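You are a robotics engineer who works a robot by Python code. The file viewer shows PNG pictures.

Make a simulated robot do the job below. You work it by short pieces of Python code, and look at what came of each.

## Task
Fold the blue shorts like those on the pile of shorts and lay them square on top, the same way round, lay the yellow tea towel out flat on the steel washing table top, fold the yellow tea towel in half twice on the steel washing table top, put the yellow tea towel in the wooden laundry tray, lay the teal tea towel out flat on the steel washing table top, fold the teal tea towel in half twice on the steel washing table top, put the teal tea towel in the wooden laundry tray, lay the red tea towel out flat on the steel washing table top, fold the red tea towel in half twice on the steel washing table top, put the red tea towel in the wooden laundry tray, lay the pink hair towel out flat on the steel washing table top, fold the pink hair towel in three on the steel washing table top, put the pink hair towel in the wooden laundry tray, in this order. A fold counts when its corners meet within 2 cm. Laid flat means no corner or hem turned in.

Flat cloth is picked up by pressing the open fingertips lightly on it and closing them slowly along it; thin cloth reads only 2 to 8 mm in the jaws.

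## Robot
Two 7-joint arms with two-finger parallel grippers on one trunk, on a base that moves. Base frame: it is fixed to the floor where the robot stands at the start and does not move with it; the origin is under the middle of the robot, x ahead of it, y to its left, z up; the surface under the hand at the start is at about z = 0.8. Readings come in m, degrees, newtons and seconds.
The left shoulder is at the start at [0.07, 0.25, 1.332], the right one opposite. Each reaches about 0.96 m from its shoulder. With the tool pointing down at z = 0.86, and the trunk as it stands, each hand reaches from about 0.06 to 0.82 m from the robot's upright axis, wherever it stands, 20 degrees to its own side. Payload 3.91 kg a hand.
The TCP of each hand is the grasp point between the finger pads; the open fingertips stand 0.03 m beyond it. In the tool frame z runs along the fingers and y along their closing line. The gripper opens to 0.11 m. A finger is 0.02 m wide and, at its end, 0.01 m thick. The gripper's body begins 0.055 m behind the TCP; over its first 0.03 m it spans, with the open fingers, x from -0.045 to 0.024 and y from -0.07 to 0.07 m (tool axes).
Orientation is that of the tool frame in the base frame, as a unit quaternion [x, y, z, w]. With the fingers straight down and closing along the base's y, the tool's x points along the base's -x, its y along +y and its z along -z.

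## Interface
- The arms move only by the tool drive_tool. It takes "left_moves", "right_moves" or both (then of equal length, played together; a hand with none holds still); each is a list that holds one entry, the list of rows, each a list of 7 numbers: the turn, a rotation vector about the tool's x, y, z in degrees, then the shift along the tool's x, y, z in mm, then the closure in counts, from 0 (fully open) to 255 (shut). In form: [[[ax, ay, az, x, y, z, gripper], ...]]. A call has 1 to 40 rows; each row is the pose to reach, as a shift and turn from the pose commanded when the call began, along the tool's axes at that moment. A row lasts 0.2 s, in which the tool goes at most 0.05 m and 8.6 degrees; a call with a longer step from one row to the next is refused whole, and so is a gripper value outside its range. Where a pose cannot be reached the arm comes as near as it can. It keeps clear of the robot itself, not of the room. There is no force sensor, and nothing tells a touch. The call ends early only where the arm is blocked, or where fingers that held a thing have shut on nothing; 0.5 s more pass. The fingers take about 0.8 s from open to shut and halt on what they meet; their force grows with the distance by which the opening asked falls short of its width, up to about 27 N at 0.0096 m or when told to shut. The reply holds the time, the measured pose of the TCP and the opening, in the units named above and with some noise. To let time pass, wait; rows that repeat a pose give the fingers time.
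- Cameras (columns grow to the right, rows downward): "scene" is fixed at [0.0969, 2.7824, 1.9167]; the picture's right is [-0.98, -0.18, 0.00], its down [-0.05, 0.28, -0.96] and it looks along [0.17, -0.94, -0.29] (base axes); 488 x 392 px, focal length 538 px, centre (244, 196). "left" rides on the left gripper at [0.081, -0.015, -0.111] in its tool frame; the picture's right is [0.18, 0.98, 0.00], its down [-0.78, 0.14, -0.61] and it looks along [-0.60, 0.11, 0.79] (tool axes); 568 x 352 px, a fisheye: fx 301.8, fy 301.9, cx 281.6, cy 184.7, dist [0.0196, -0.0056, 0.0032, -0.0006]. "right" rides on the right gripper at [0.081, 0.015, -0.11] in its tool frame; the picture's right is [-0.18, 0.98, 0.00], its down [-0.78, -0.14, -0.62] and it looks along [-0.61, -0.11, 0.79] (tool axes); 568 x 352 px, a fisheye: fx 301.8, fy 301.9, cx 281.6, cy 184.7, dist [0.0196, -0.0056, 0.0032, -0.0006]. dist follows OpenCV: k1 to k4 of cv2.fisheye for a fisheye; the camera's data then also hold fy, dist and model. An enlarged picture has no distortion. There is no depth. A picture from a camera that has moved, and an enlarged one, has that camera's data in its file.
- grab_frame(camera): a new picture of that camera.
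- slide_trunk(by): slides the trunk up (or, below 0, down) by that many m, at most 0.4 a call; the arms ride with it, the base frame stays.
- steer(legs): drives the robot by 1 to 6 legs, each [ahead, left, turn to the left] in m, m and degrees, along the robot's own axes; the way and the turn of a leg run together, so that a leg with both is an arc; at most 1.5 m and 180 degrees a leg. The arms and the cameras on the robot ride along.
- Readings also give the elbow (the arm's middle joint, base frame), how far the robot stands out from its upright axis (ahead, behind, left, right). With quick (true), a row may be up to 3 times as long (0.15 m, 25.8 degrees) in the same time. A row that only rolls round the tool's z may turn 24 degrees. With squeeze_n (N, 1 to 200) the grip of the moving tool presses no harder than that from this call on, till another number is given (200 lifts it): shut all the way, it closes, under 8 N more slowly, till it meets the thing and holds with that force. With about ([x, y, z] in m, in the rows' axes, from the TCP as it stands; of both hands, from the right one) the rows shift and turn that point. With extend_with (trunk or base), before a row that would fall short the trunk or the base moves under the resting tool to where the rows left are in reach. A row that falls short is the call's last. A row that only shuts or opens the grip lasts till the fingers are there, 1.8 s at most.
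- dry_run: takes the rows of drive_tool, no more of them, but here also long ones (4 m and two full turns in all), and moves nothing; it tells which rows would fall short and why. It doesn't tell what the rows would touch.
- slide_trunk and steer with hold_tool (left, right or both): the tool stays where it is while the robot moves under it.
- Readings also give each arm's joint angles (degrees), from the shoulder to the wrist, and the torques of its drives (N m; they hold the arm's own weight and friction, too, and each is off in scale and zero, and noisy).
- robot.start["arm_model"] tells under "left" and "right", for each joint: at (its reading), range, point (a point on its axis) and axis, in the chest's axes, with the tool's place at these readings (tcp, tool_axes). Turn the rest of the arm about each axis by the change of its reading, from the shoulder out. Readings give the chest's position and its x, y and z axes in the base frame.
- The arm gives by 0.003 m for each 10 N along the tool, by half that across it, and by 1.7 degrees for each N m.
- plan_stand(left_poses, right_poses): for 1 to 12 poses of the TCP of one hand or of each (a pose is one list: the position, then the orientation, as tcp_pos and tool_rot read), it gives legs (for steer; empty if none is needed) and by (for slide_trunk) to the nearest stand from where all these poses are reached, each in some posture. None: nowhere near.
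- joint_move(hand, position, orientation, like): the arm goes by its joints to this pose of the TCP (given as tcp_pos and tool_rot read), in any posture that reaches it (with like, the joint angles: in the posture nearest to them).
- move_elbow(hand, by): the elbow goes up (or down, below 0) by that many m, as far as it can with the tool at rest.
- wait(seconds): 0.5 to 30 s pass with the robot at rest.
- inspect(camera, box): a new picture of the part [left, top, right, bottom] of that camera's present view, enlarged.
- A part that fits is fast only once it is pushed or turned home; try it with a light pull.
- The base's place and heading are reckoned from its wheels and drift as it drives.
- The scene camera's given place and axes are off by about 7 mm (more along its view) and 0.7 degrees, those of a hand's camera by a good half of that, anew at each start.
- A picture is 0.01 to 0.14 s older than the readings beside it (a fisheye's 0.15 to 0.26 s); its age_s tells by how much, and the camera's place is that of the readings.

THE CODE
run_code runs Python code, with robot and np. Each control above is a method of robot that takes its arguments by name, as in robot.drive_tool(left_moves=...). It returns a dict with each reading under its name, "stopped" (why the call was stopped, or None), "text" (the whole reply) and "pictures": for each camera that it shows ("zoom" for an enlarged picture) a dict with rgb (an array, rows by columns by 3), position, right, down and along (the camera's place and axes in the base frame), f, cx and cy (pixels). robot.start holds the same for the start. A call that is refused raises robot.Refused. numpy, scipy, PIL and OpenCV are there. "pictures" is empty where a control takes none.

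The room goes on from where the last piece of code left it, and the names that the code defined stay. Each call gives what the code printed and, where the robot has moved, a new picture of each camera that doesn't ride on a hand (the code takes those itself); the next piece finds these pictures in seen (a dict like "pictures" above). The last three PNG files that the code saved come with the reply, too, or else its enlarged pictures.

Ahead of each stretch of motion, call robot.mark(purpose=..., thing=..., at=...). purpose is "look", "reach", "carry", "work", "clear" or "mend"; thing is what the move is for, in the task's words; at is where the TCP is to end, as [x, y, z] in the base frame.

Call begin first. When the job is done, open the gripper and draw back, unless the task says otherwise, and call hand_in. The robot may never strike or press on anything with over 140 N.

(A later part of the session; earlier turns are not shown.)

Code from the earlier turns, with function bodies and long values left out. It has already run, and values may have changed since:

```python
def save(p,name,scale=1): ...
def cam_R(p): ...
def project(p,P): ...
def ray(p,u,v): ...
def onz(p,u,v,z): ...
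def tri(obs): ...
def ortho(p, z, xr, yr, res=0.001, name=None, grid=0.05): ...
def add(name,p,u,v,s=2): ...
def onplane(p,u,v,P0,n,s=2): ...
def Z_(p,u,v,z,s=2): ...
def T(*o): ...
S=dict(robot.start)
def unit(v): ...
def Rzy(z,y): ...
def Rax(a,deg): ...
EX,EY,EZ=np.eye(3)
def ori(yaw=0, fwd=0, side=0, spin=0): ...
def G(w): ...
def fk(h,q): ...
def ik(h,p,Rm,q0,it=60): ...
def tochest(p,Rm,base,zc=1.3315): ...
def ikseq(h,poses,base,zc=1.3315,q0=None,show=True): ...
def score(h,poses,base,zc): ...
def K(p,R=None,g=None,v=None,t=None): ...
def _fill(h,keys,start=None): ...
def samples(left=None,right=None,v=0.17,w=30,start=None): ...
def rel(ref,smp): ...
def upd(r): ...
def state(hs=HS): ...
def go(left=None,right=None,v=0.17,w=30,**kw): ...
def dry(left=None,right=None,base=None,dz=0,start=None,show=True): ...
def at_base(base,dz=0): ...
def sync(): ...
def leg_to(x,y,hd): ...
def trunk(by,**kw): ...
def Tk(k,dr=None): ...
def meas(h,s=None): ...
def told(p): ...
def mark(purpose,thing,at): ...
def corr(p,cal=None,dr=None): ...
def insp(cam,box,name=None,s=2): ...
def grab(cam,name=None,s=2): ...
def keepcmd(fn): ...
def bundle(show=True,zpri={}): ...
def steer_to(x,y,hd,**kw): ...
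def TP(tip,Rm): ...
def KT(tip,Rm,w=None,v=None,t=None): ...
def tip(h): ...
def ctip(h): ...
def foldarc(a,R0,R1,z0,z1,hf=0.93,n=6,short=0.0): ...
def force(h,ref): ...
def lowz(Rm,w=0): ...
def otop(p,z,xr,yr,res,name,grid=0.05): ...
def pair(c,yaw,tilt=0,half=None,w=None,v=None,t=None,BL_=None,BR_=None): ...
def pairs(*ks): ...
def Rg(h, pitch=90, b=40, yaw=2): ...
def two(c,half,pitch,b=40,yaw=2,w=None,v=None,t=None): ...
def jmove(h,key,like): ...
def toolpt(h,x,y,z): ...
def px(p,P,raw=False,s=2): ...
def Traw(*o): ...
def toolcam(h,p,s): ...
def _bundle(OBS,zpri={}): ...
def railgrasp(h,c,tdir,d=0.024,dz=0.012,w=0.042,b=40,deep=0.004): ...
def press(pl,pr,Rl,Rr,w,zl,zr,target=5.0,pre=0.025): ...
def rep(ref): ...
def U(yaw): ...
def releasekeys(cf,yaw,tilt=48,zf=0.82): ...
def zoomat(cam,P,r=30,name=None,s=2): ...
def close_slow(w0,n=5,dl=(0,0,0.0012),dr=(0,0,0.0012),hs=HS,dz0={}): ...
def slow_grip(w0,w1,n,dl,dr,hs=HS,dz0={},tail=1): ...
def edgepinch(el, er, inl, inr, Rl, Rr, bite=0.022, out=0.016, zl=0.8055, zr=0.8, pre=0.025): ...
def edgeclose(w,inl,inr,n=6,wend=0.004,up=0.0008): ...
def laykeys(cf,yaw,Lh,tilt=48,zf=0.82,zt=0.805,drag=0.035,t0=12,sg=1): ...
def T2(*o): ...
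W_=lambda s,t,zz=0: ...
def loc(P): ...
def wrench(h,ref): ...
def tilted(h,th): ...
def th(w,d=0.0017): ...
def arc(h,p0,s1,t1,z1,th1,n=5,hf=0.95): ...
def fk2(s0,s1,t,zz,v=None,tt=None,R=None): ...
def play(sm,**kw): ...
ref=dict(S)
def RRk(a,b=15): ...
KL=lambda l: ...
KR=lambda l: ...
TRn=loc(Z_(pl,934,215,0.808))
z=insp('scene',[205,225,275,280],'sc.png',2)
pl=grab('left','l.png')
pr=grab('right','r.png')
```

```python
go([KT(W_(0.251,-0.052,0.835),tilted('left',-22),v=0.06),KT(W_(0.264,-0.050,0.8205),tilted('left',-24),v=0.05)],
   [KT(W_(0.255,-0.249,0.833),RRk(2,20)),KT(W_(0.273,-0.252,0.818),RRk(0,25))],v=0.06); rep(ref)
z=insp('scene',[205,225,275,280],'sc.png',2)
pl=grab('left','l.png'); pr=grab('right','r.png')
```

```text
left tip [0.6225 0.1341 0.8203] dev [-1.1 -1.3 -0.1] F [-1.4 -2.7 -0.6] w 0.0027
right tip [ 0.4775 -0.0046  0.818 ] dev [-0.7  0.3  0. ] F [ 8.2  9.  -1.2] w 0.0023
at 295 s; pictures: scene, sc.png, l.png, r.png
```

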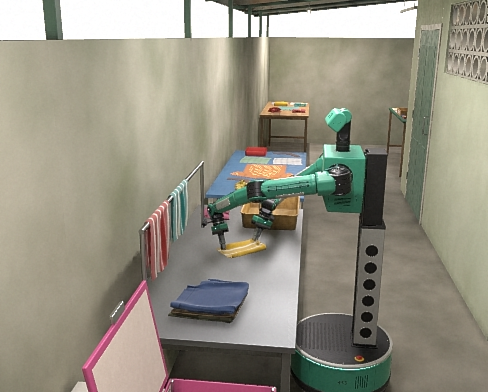

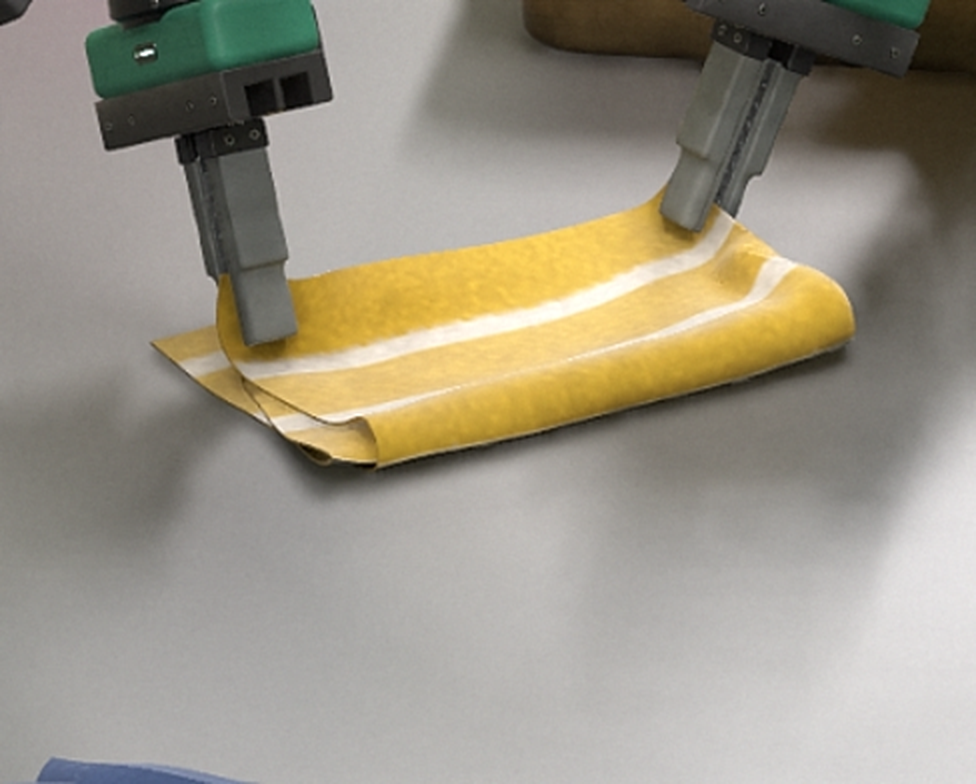

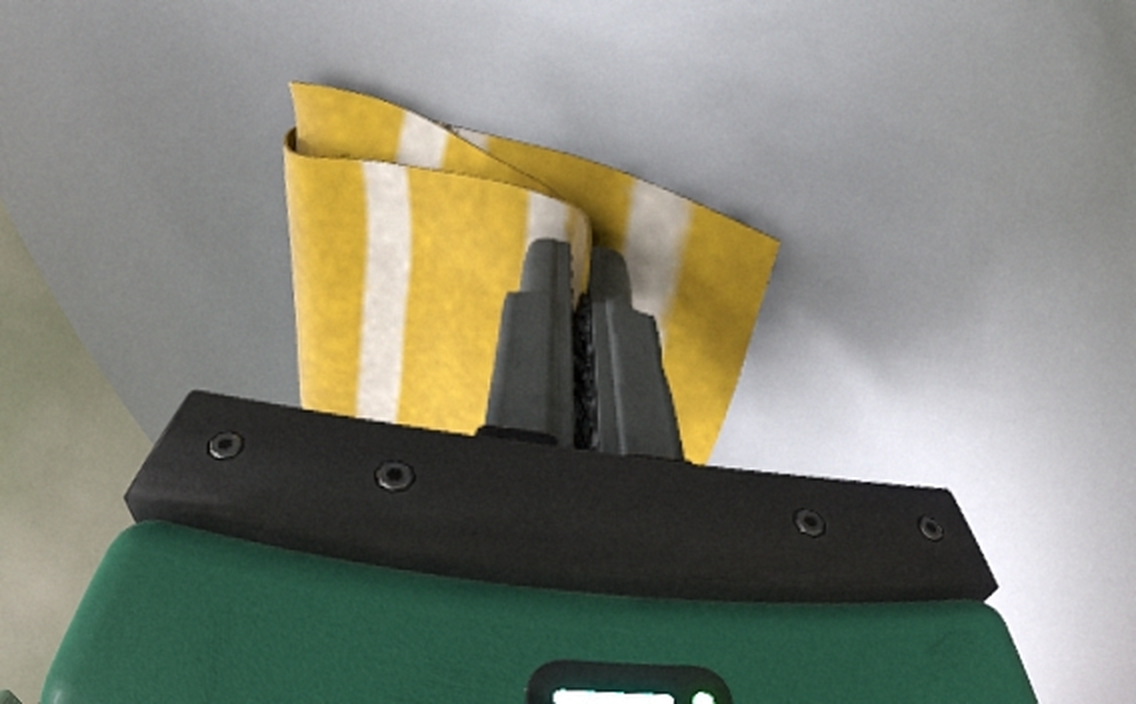

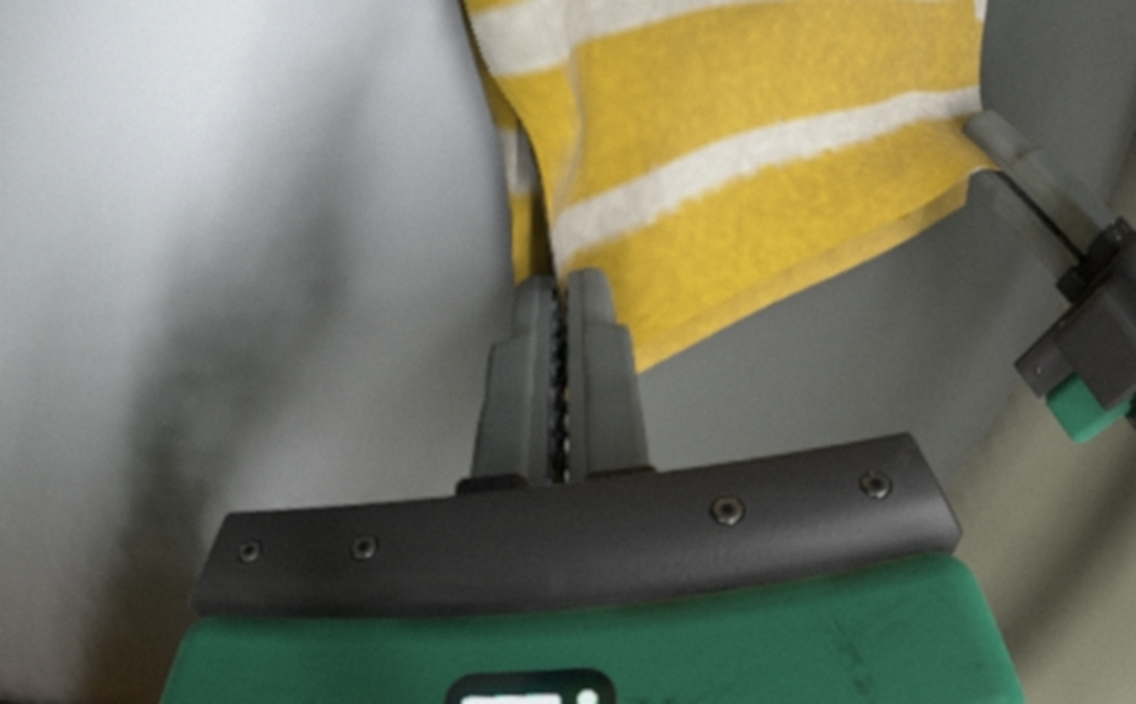

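```python
for n,pp,zz in [('TR',(780,241),0.808),('edge',(706,462),0.808),('B2a',(364,161),0.812),('B2b',(408,166),0.812),('B1a',(528,190),0.812),('T2a',(405,111),0.811),('T2b',(446,130),0.811),('Tfold',(290,82),0.812),('Bfold',(285,145),0.818)]:
    print(n,loc(Z_(pl,*pp,zz)))
print([loc(Z_(pr,*pp,0.805)) for pp in [(514,280),(511,195),(500,130),(640,372),(800,290),(965,203)]])
print(loc(tip('left')),loc(tip('right')))
```

```text
TR [ 0.3109 -0.029   0.808 ]
edge [ 0.3163 -0.1047  0.808 ]
B2a [ 0.1877 -0.0435  0.812 ]
B2b [ 0.2048 -0.041   0.812 ]
B1a [ 0.2444 -0.0373  0.812 ]
T2a [ 0.2015 -0.0249  0.811 ]
T2b [ 0.2162 -0.0274  0.811 ]
Tfold [ 0.1539 -0.0231  0.812 ]
Bfold [ 0.1579 -0.0428  0.818 ]
[array([ 0.2662, -0.2614,  0.805 ]), array([ 0.2415, -0.2564,  0.805 ]), array([ 0.2233, -0.2552,  0.805 ]), array([ 0.318 , -0.2259,  0.805 ]), array([ 0.3141, -0.1503,  0.805 ]), array([ 0.308 , -0.0293,  0.805 ])]
[ 0.2645 -0.0518  0.8203] [ 0.2723 -0.2523  0.818 ]
at 295 s; pictures: none, as the robot has not moved
```

```python
go([KT(W_(0.271,-0.050,0.819),tilted('left',-22),v=0.04),KT(W_(0.273,-0.050,0.8115),tilted('left',-20),v=0.03)],None); rep(ref)
go(None,[KT(W_(0.284,-0.251,0.826),RRk(0,25),v=0.05),KT(W_(0.297,-0.250,0.819),RRk(0,25),v=0.05)]); rep(ref)
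z=insp('scene',[205,225,275,280],'sc.png',2)
pl=grab('left','l.png'); pr=grab('right','r.png')
```

```text
left tip [0.6287 0.1279 0.8166] dev [-0.6 -1.1  5. ] F [-4.   0.3 13.5] w 0.0027
right tip [ 0.4766 -0.0047  0.8181] dev [-1.6  0.2  0. ] F [ 9.   9.5 -1.3] w 0.0023
left tip [0.629  0.1274 0.8165] dev [-0.2 -1.6  4.9] F [-1.5 -1.8 11.8] w 0.0027
right tip [ 0.4951 -0.0216  0.8188] dev [-0.5 -0.1 -0.3] F [ 9.1 10.4 -2. ] w 0.0023
at 297 s; pictures: scene, sc.png, l.png, r.png
```

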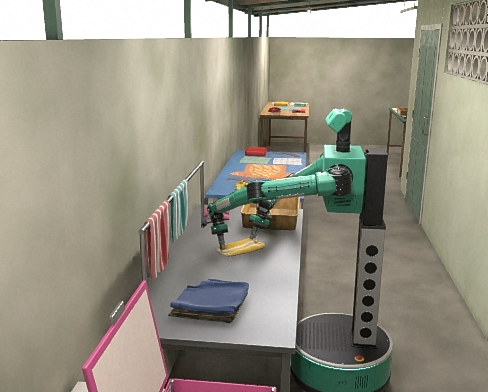

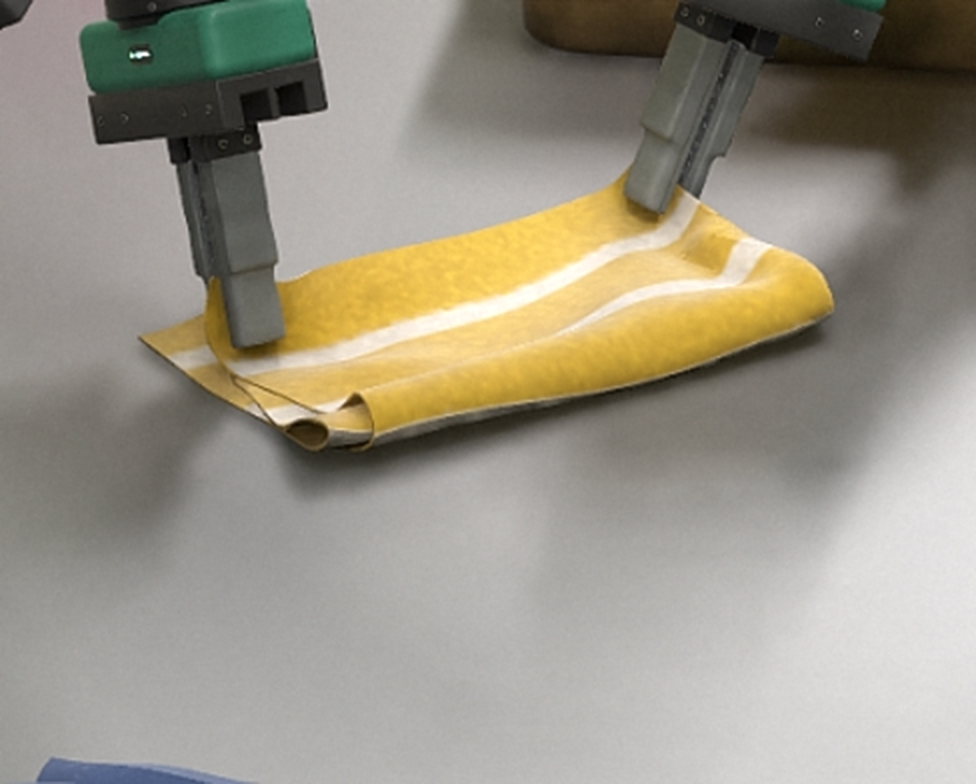

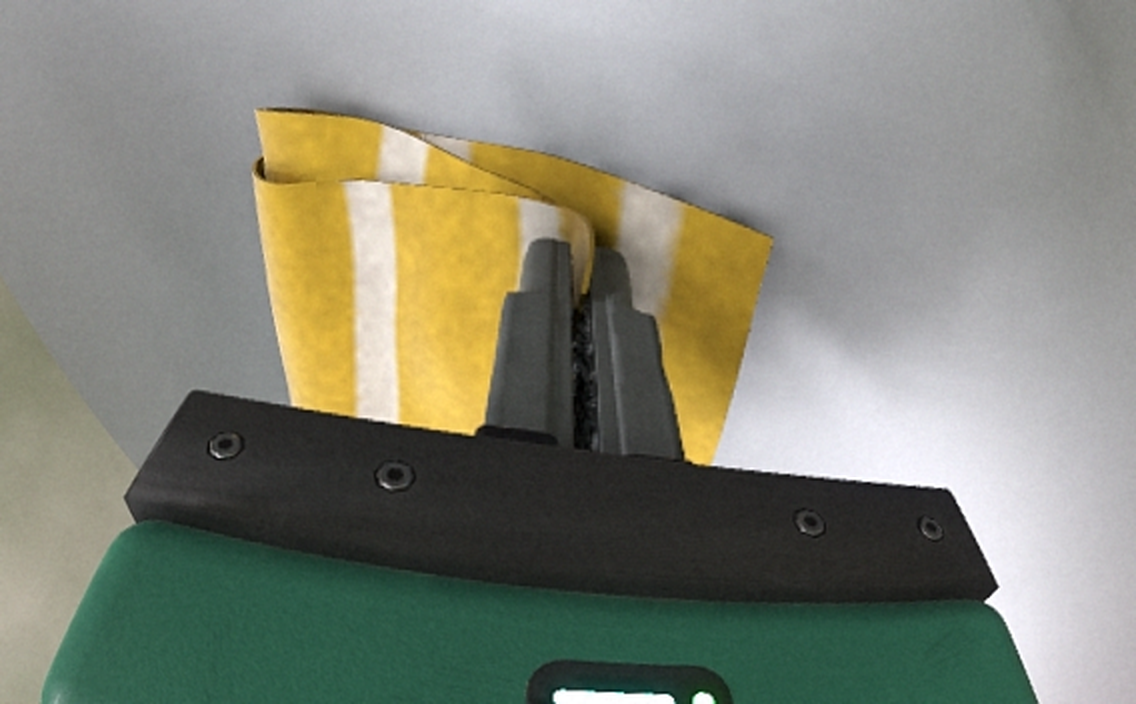

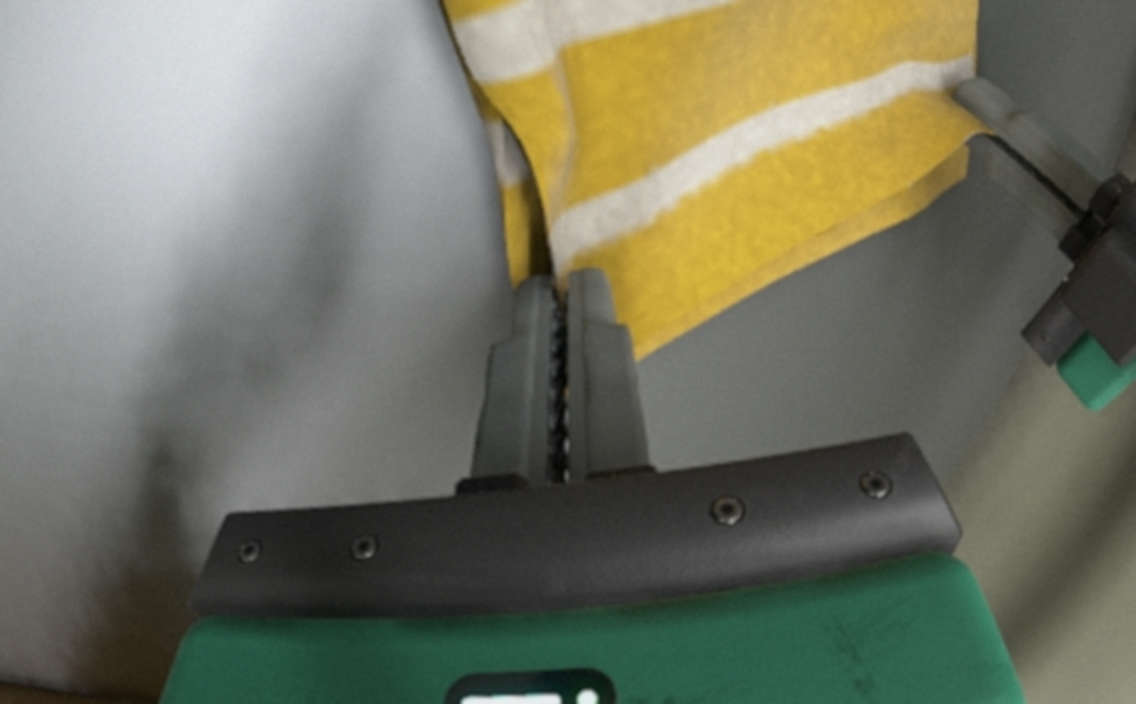

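```python
for n,pp,zz in [('TR',(773,239),0.808),('edge',(714,462),0.808),('B2a',(344,181),0.812),('B2b',(391,182),0.812),('B1a',(519,198),0.812),('T2a',(383,125),0.811),('T2b',(428,143),0.811),('Tfold',(256,109),0.812),('Bfold',(254,168),0.818)]:
    print(n,loc(Z_(pl,*pp,zz)))
print([loc(Z_(pr,*pp,0.805)) for pp in [(513,288),(502,186),(636,360),(800,270),(965,177)]])
print(loc(tip('left')),loc(tip('right')))
zr=insp('right',[220,40,380,200],'r2.png',2)
```

```text
TR [ 0.3186 -0.0282  0.808 ]
edge [ 0.3283 -0.1022  0.808 ]
B2a [ 0.1961 -0.0478  0.812 ]
B2b [ 0.2135 -0.044   0.812 ]
B1a [ 0.2537 -0.0379  0.812 ]
T2a [ 0.2089 -0.0278  0.811 ]
T2b [ 0.2243 -0.0299  0.811 ]
Tfold [ 0.1579 -0.0308  0.812 ]
Bfold [ 0.1624 -0.0487  0.818 ]
[array([ 0.2932, -0.2606,  0.805 ]), array([ 0.2627, -0.2566,  0.805 ]), array([ 0.3369, -0.2249,  0.805 ]), array([ 0.3295, -0.1485,  0.805 ]), array([ 0.3176, -0.03  ,  0.805 ])]
[ 0.2739 -0.0513  0.8165] [ 0.2967 -0.2503  0.8188]
at 297 s; pictures: r2.png
```

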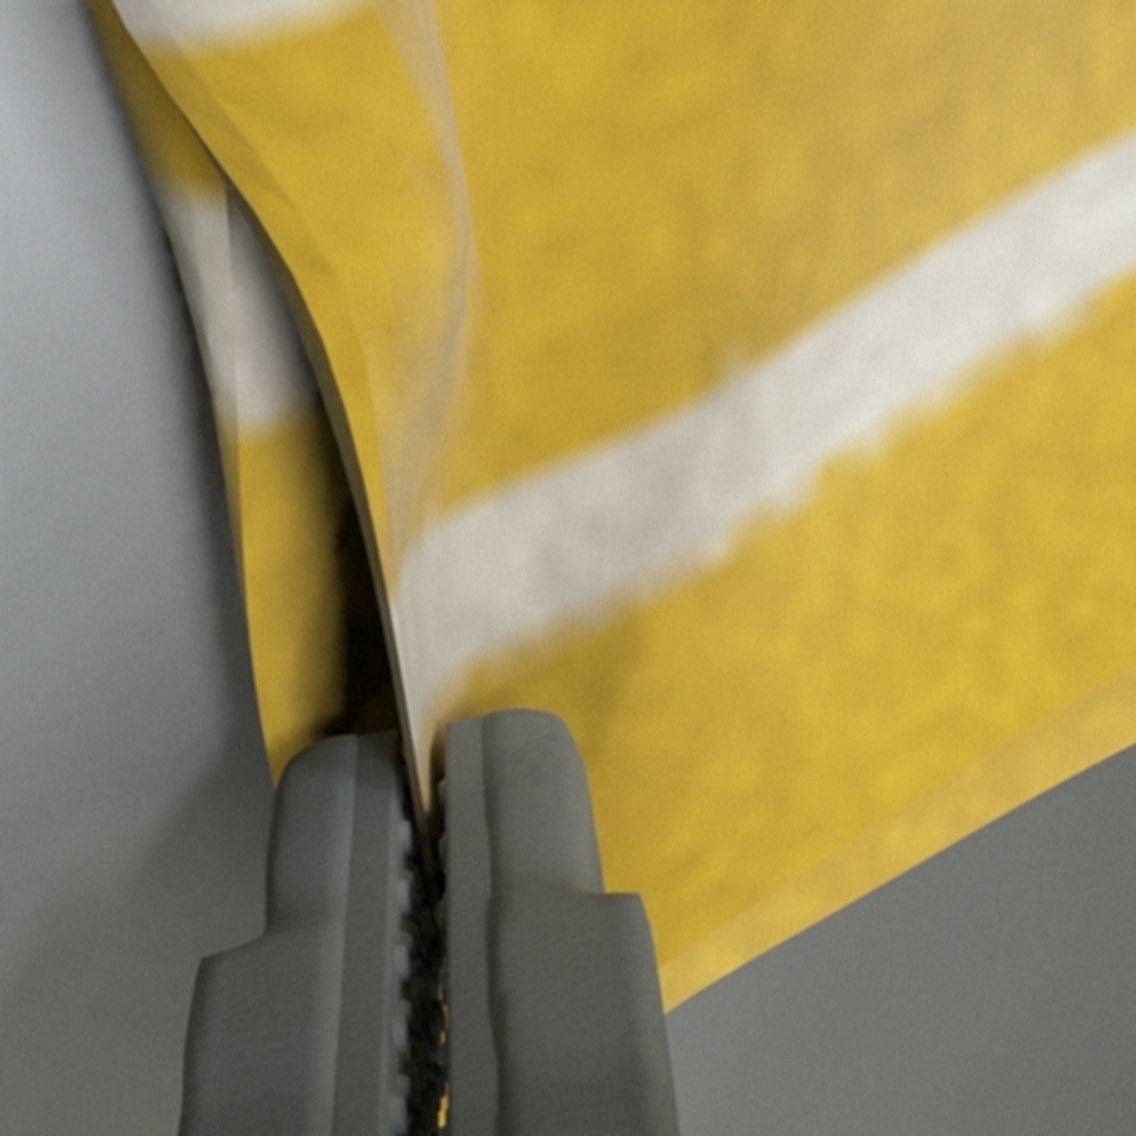

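```python
go([KT(W_(0.274,-0.051,0.8215),tilted('left',-20),v=0.04),KT(W_(0.284,-0.051,0.8255),tilted('left',-16),0.024,t=0.6),KT(W_(0.318,-0.051,0.822),tilted('left',-3),0.04,t=0.8),KT(W_(0.352,-0.06,0.826),tilted('left',0),0.04,t=0.6)],None); rep(ref)
z=insp('scene',[205,225,275,280],'sc.png',2)
pl=grab('left','l.png'); pr=grab('right','r.png')
```

```text
left tip [0.674  0.0632 0.8265] dev [-0.2  0.2  0.5] F [ 1.1  0.  -0.6] w 0.0402
right tip [ 0.4947 -0.0218  0.8187] dev [-0.9 -0.2 -0.3] F [ 7.2  8.1 -2.3] w 0.0023
at 300 s; pictures: scene, sc.png, l.png, r.png
```

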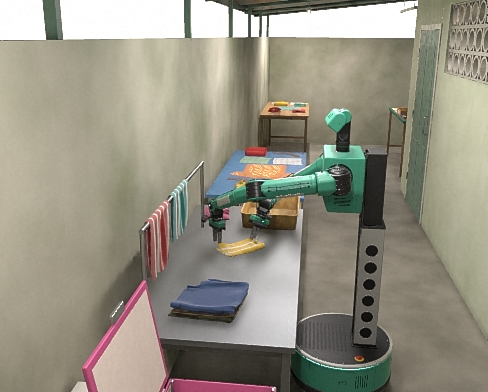

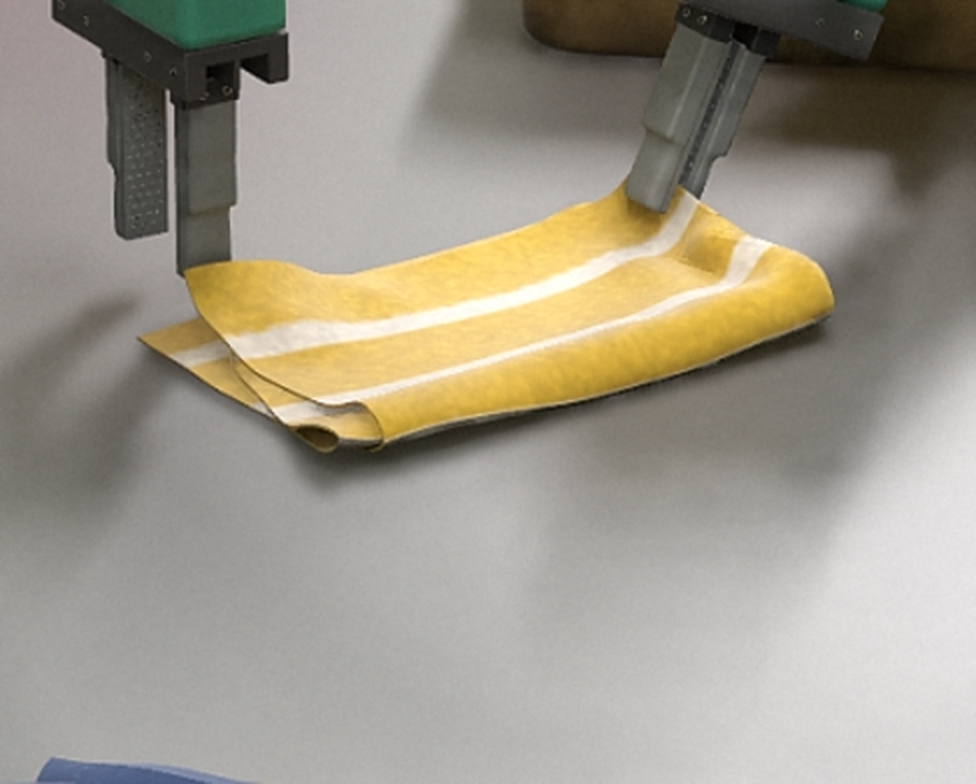

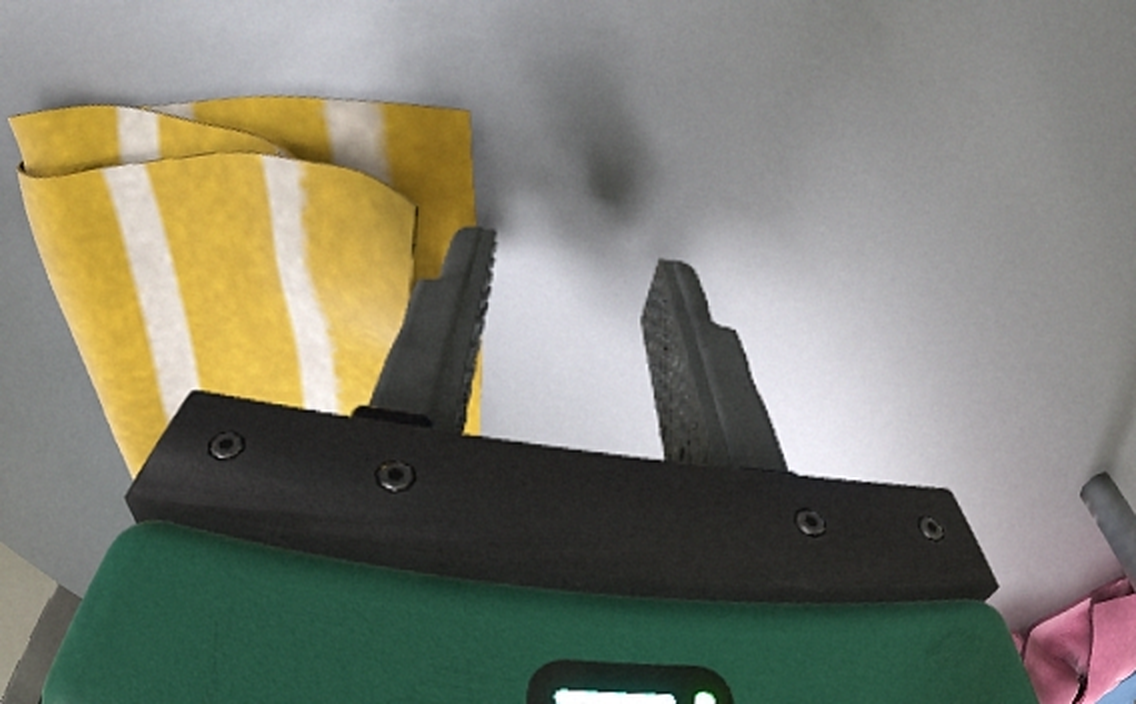

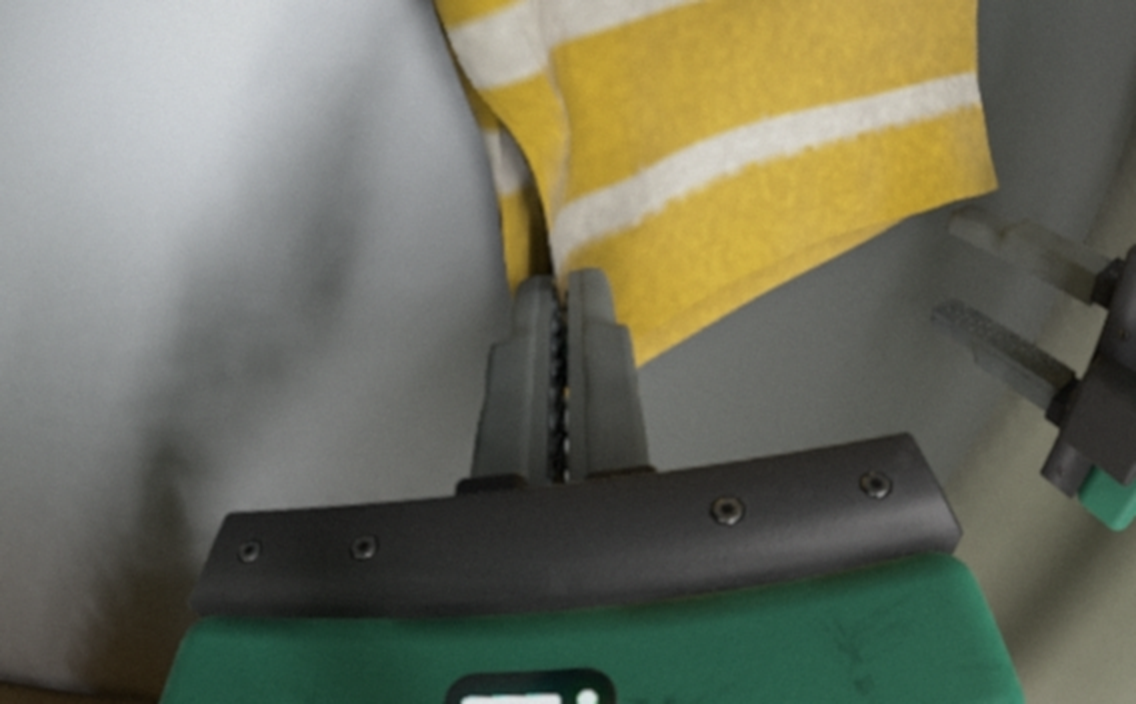

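```python
P,er=T((pl,415,205),(z,186,270),(pr,997,188)); print('BL',loc(P),er)
P,er=T((pl,470,111),(z,136,338)); print('TR',loc(P),er, loc(Z_(pl,470,111,0.808)))
print(loc(Z_(pl,483,420,0.808)))
zl=insp('left',[120,30,270,180],'l2.png',2)
z2=insp('scene',[212,238,238,260],'sc.png',2)
```

```text
BL [ 0.3123 -0.0426  0.832 ] [0.0032, 0.0042, 0.0029]
TR [ 0.3195 -0.0234  0.8079] [0.0038, 0.0038] [ 0.318 -0.027  0.808]
[ 0.3325 -0.1339  0.808 ]
at 300 s; pictures: l2.png, sc.png
```

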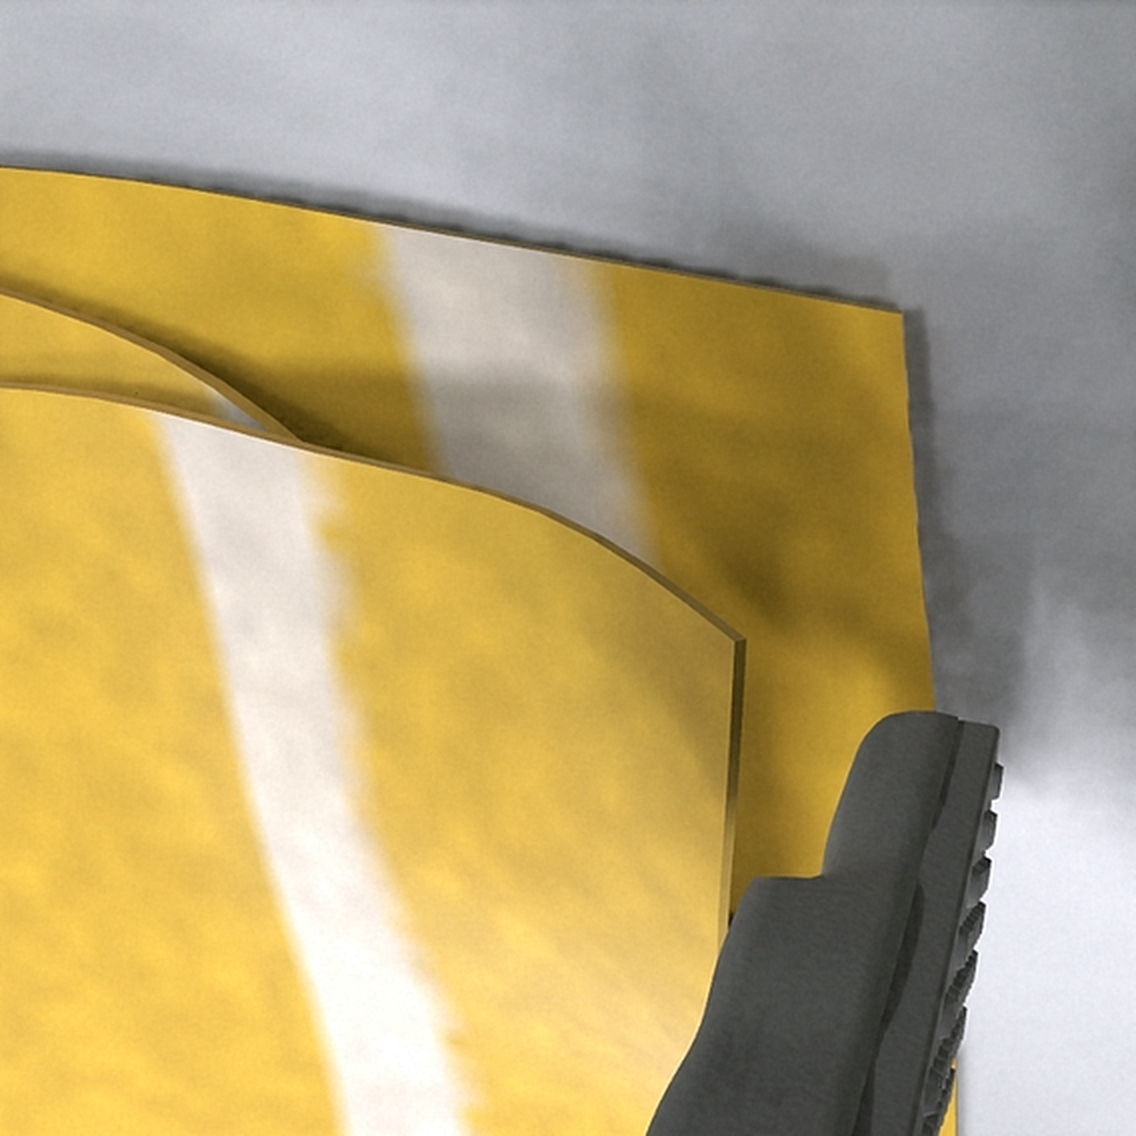

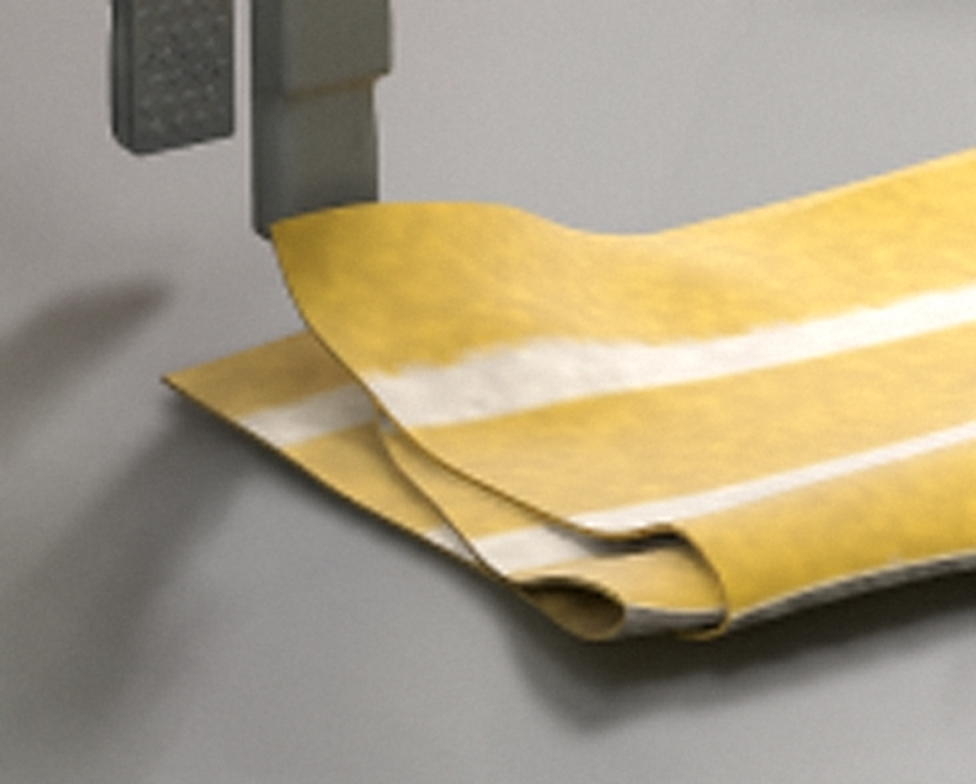

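```python
for ang in (-84.5,95.5):
    Rp_=Rax(EZ,ang)@tilted('left',0)
    print(ang,Rp_[:,0])
    r=dry([KT(W_(0.36,-0.08,0.845),Rax(EZ,ang/2)@tilted('left',0),0.06),KT(W_(0.345,-0.095,0.835),Rp_,0.08),KT(W_(0.331,-0.10,0.806),Rp_,0.08)],None)
state()
```

```text
-84.5 [ 0.7314 -0.682   0.    ]
16 rows: every row is in reach
95.5 [-0.7314  0.682   0.    ]
17 rows: every row is in reach
left p [0.6741 0.0633 0.8565] dev mm [-0.2  0.2  0.5] rot 0.3 w 0.0402 q [  84.    5. -115.   54.  101.  -65.  -93.] elb [0.43 0.29 1.2 ]
right p [ 0.4852 -0.0302  0.8459] dev mm [-0.9 -0.2 -0.3] rot 0.2 w 0.0023 q [ 50.  35. -79. 112.  40. -69. 128.] elb [ 0.32 -0.44  1.03]
t 300.1 chest [-0.0178, 0.0061, 1.2512] base [-0.025, 0.0061, 1.7]
at 300 s; pictures: scene
```

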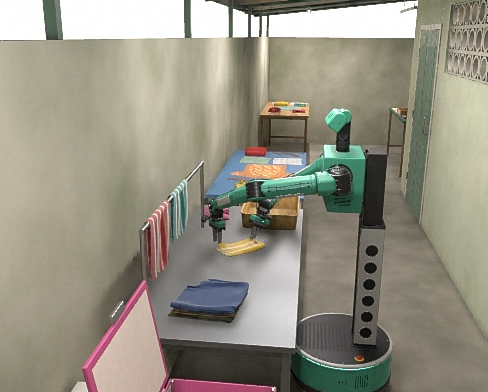

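```python
Rp_=Rax(EZ,-84.5)@tilted('left',0)
mark('mend','yellow tea towel',W_(0.335,-0.10,0.836))
ok=go([KT(W_(0.365,-0.08,0.84),Rax(EZ,-42)@tilted('left',0),0.06),KT(W_(0.362,-0.097,0.828),Rp_,0.08)],None,w=40); state(['left'])
pl=grab('left','l.png'); zl=insp('left',[130,90,440,260],'l2.png',2)
```

```text
left p [0.6528 0.0319 0.8577] dev mm [-0.4  0.8 -0.3] rot 0.1 w 0.0796 q [  83.    4. -113.   58.   96.  -66. -172.] elb [0.43 0.28 1.2 ]
t 302.7 chest [-0.0178, 0.006, 1.2514] base [-0.025, 0.0061, 1.7]
at 303 s; pictures: scene, l.png, l2.png
```

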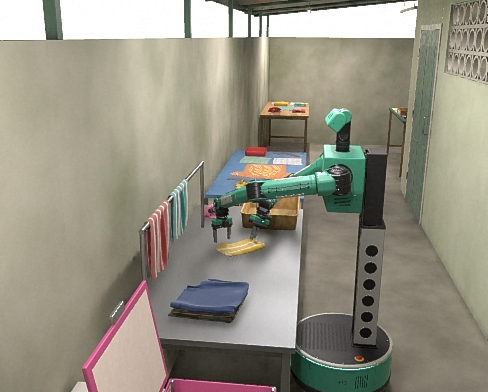

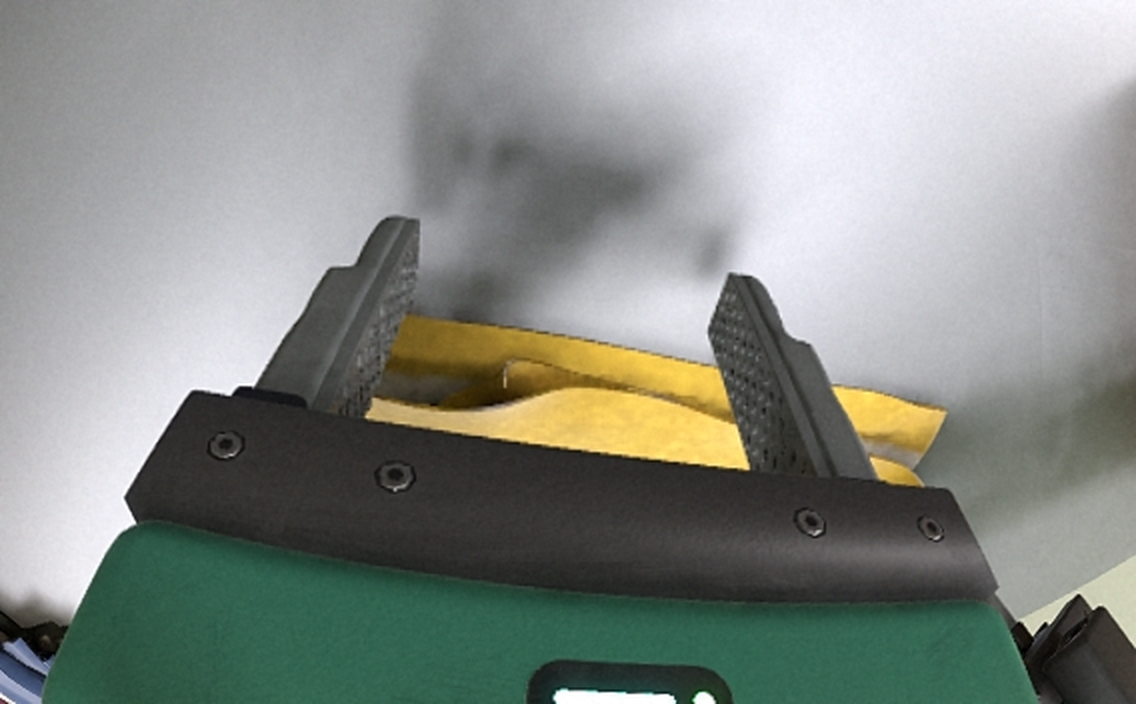

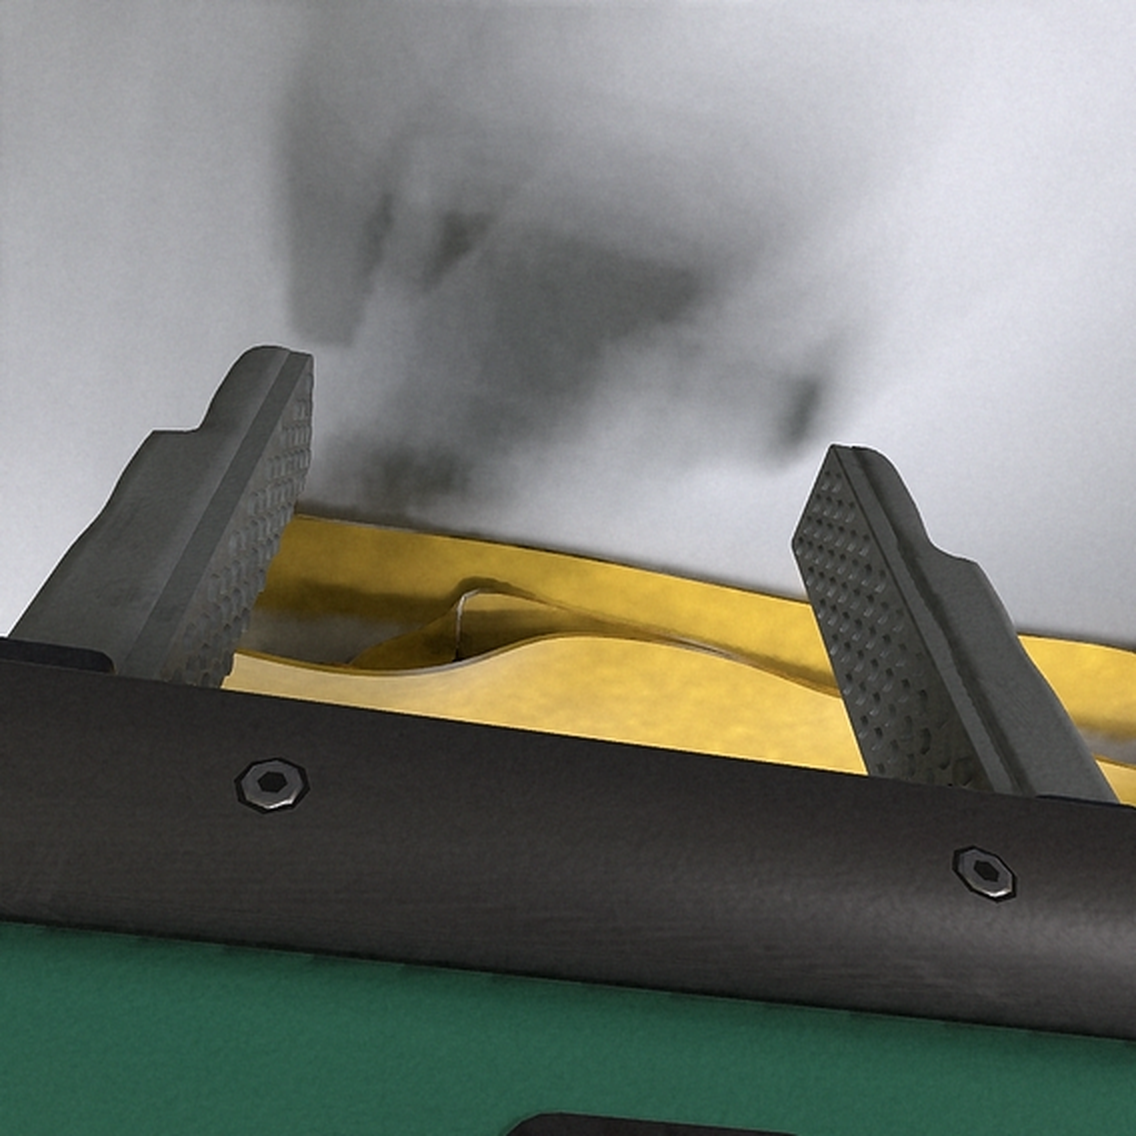

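```python
for n,pp,zz in [('edge far',(300,515),0.808),('edge mid',(560,553),0.808),('edge near',(800,603),0.808),('edge near2',(1130,647),0.808),('Tdog',(470,592),0.812),('Tmid',(620,620),0.81),('Tnear',(830,693),0.813),('dogbase',(350,665),0.815),('dog2',(460,660),0.81)]:
    print(n,loc(Z_(zl,*pp,zz)))
print('ccorner',loc(Z_(pl,946,410,0.81)))
print(loc(tip('left')),loc(tip('right')))
```

```text
edge far [ 0.3234 -0.055   0.808 ]
edge mid [ 0.3282 -0.1051  0.808 ]
edge near [ 0.3293 -0.1555  0.808 ]
edge near2 [ 0.337  -0.2274  0.808 ]
Tdog [ 0.3171 -0.0897  0.812 ]
Tmid [ 0.3168 -0.1209  0.81  ]
Tnear [ 0.312  -0.1691  0.813 ]
dogbase [ 0.2946 -0.0698  0.815 ]
dog2 [ 0.2976 -0.0918  0.81  ]
ccorner [ 0.3378 -0.2591  0.81  ]
[ 0.3612 -0.0969  0.8277] [ 0.2966 -0.2509  0.8186]
at 303 s; pictures: none, as the robot has not moved
```

```python
Rp_=Rax(EZ,-87)@tilted('left',0)
pinK=[KT(W_(0.333,-0.113,0.822),Rp_,0.07,v=0.06),KT(W_(0.331,-0.113,0.8055),Rp_,v=0.04)]
upK=[KT(W_(0.283,-0.248,0.858),RRk(10,22)),KT(W_(0.245,-0.243,0.893),RRk(20,18))]
ref=dict(S)
ok=go(pinK,None); rep(ref)
r=dry(None,upK)
if ok and 'every row' in r['text']:
    go(None,upK,v=0.08); rep(ref)
z=insp('scene',[205,225,275,280],'sc.png',2)
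pl=grab('left','l.png'); pr=grab('right','r.png')
```

```text
left tip [0.6206 0.0438 0.8087] dev [-0.2  0.2  3.2] F [-0.2  0.5  9.1] w 0.0694
right tip [ 0.4939 -0.0219  0.819 ] dev [-1.7 -0.3  0. ] F [-1.1 -1.4  1.4] w 0.0023
4 rows: every row is in reach
left tip [0.6206 0.0437 0.8087] dev [-0.1  0.1  3.2] F [ 0.3 -1.1  7.2] w 0.0694
right tip [0.4653 0.0217 0.8936] dev [-1.2 -0.3  0.5] F [-2.8 -6.4  1.6] w 0.0023
at 306 s; pictures: scene, sc.png, l.png, r.png
```

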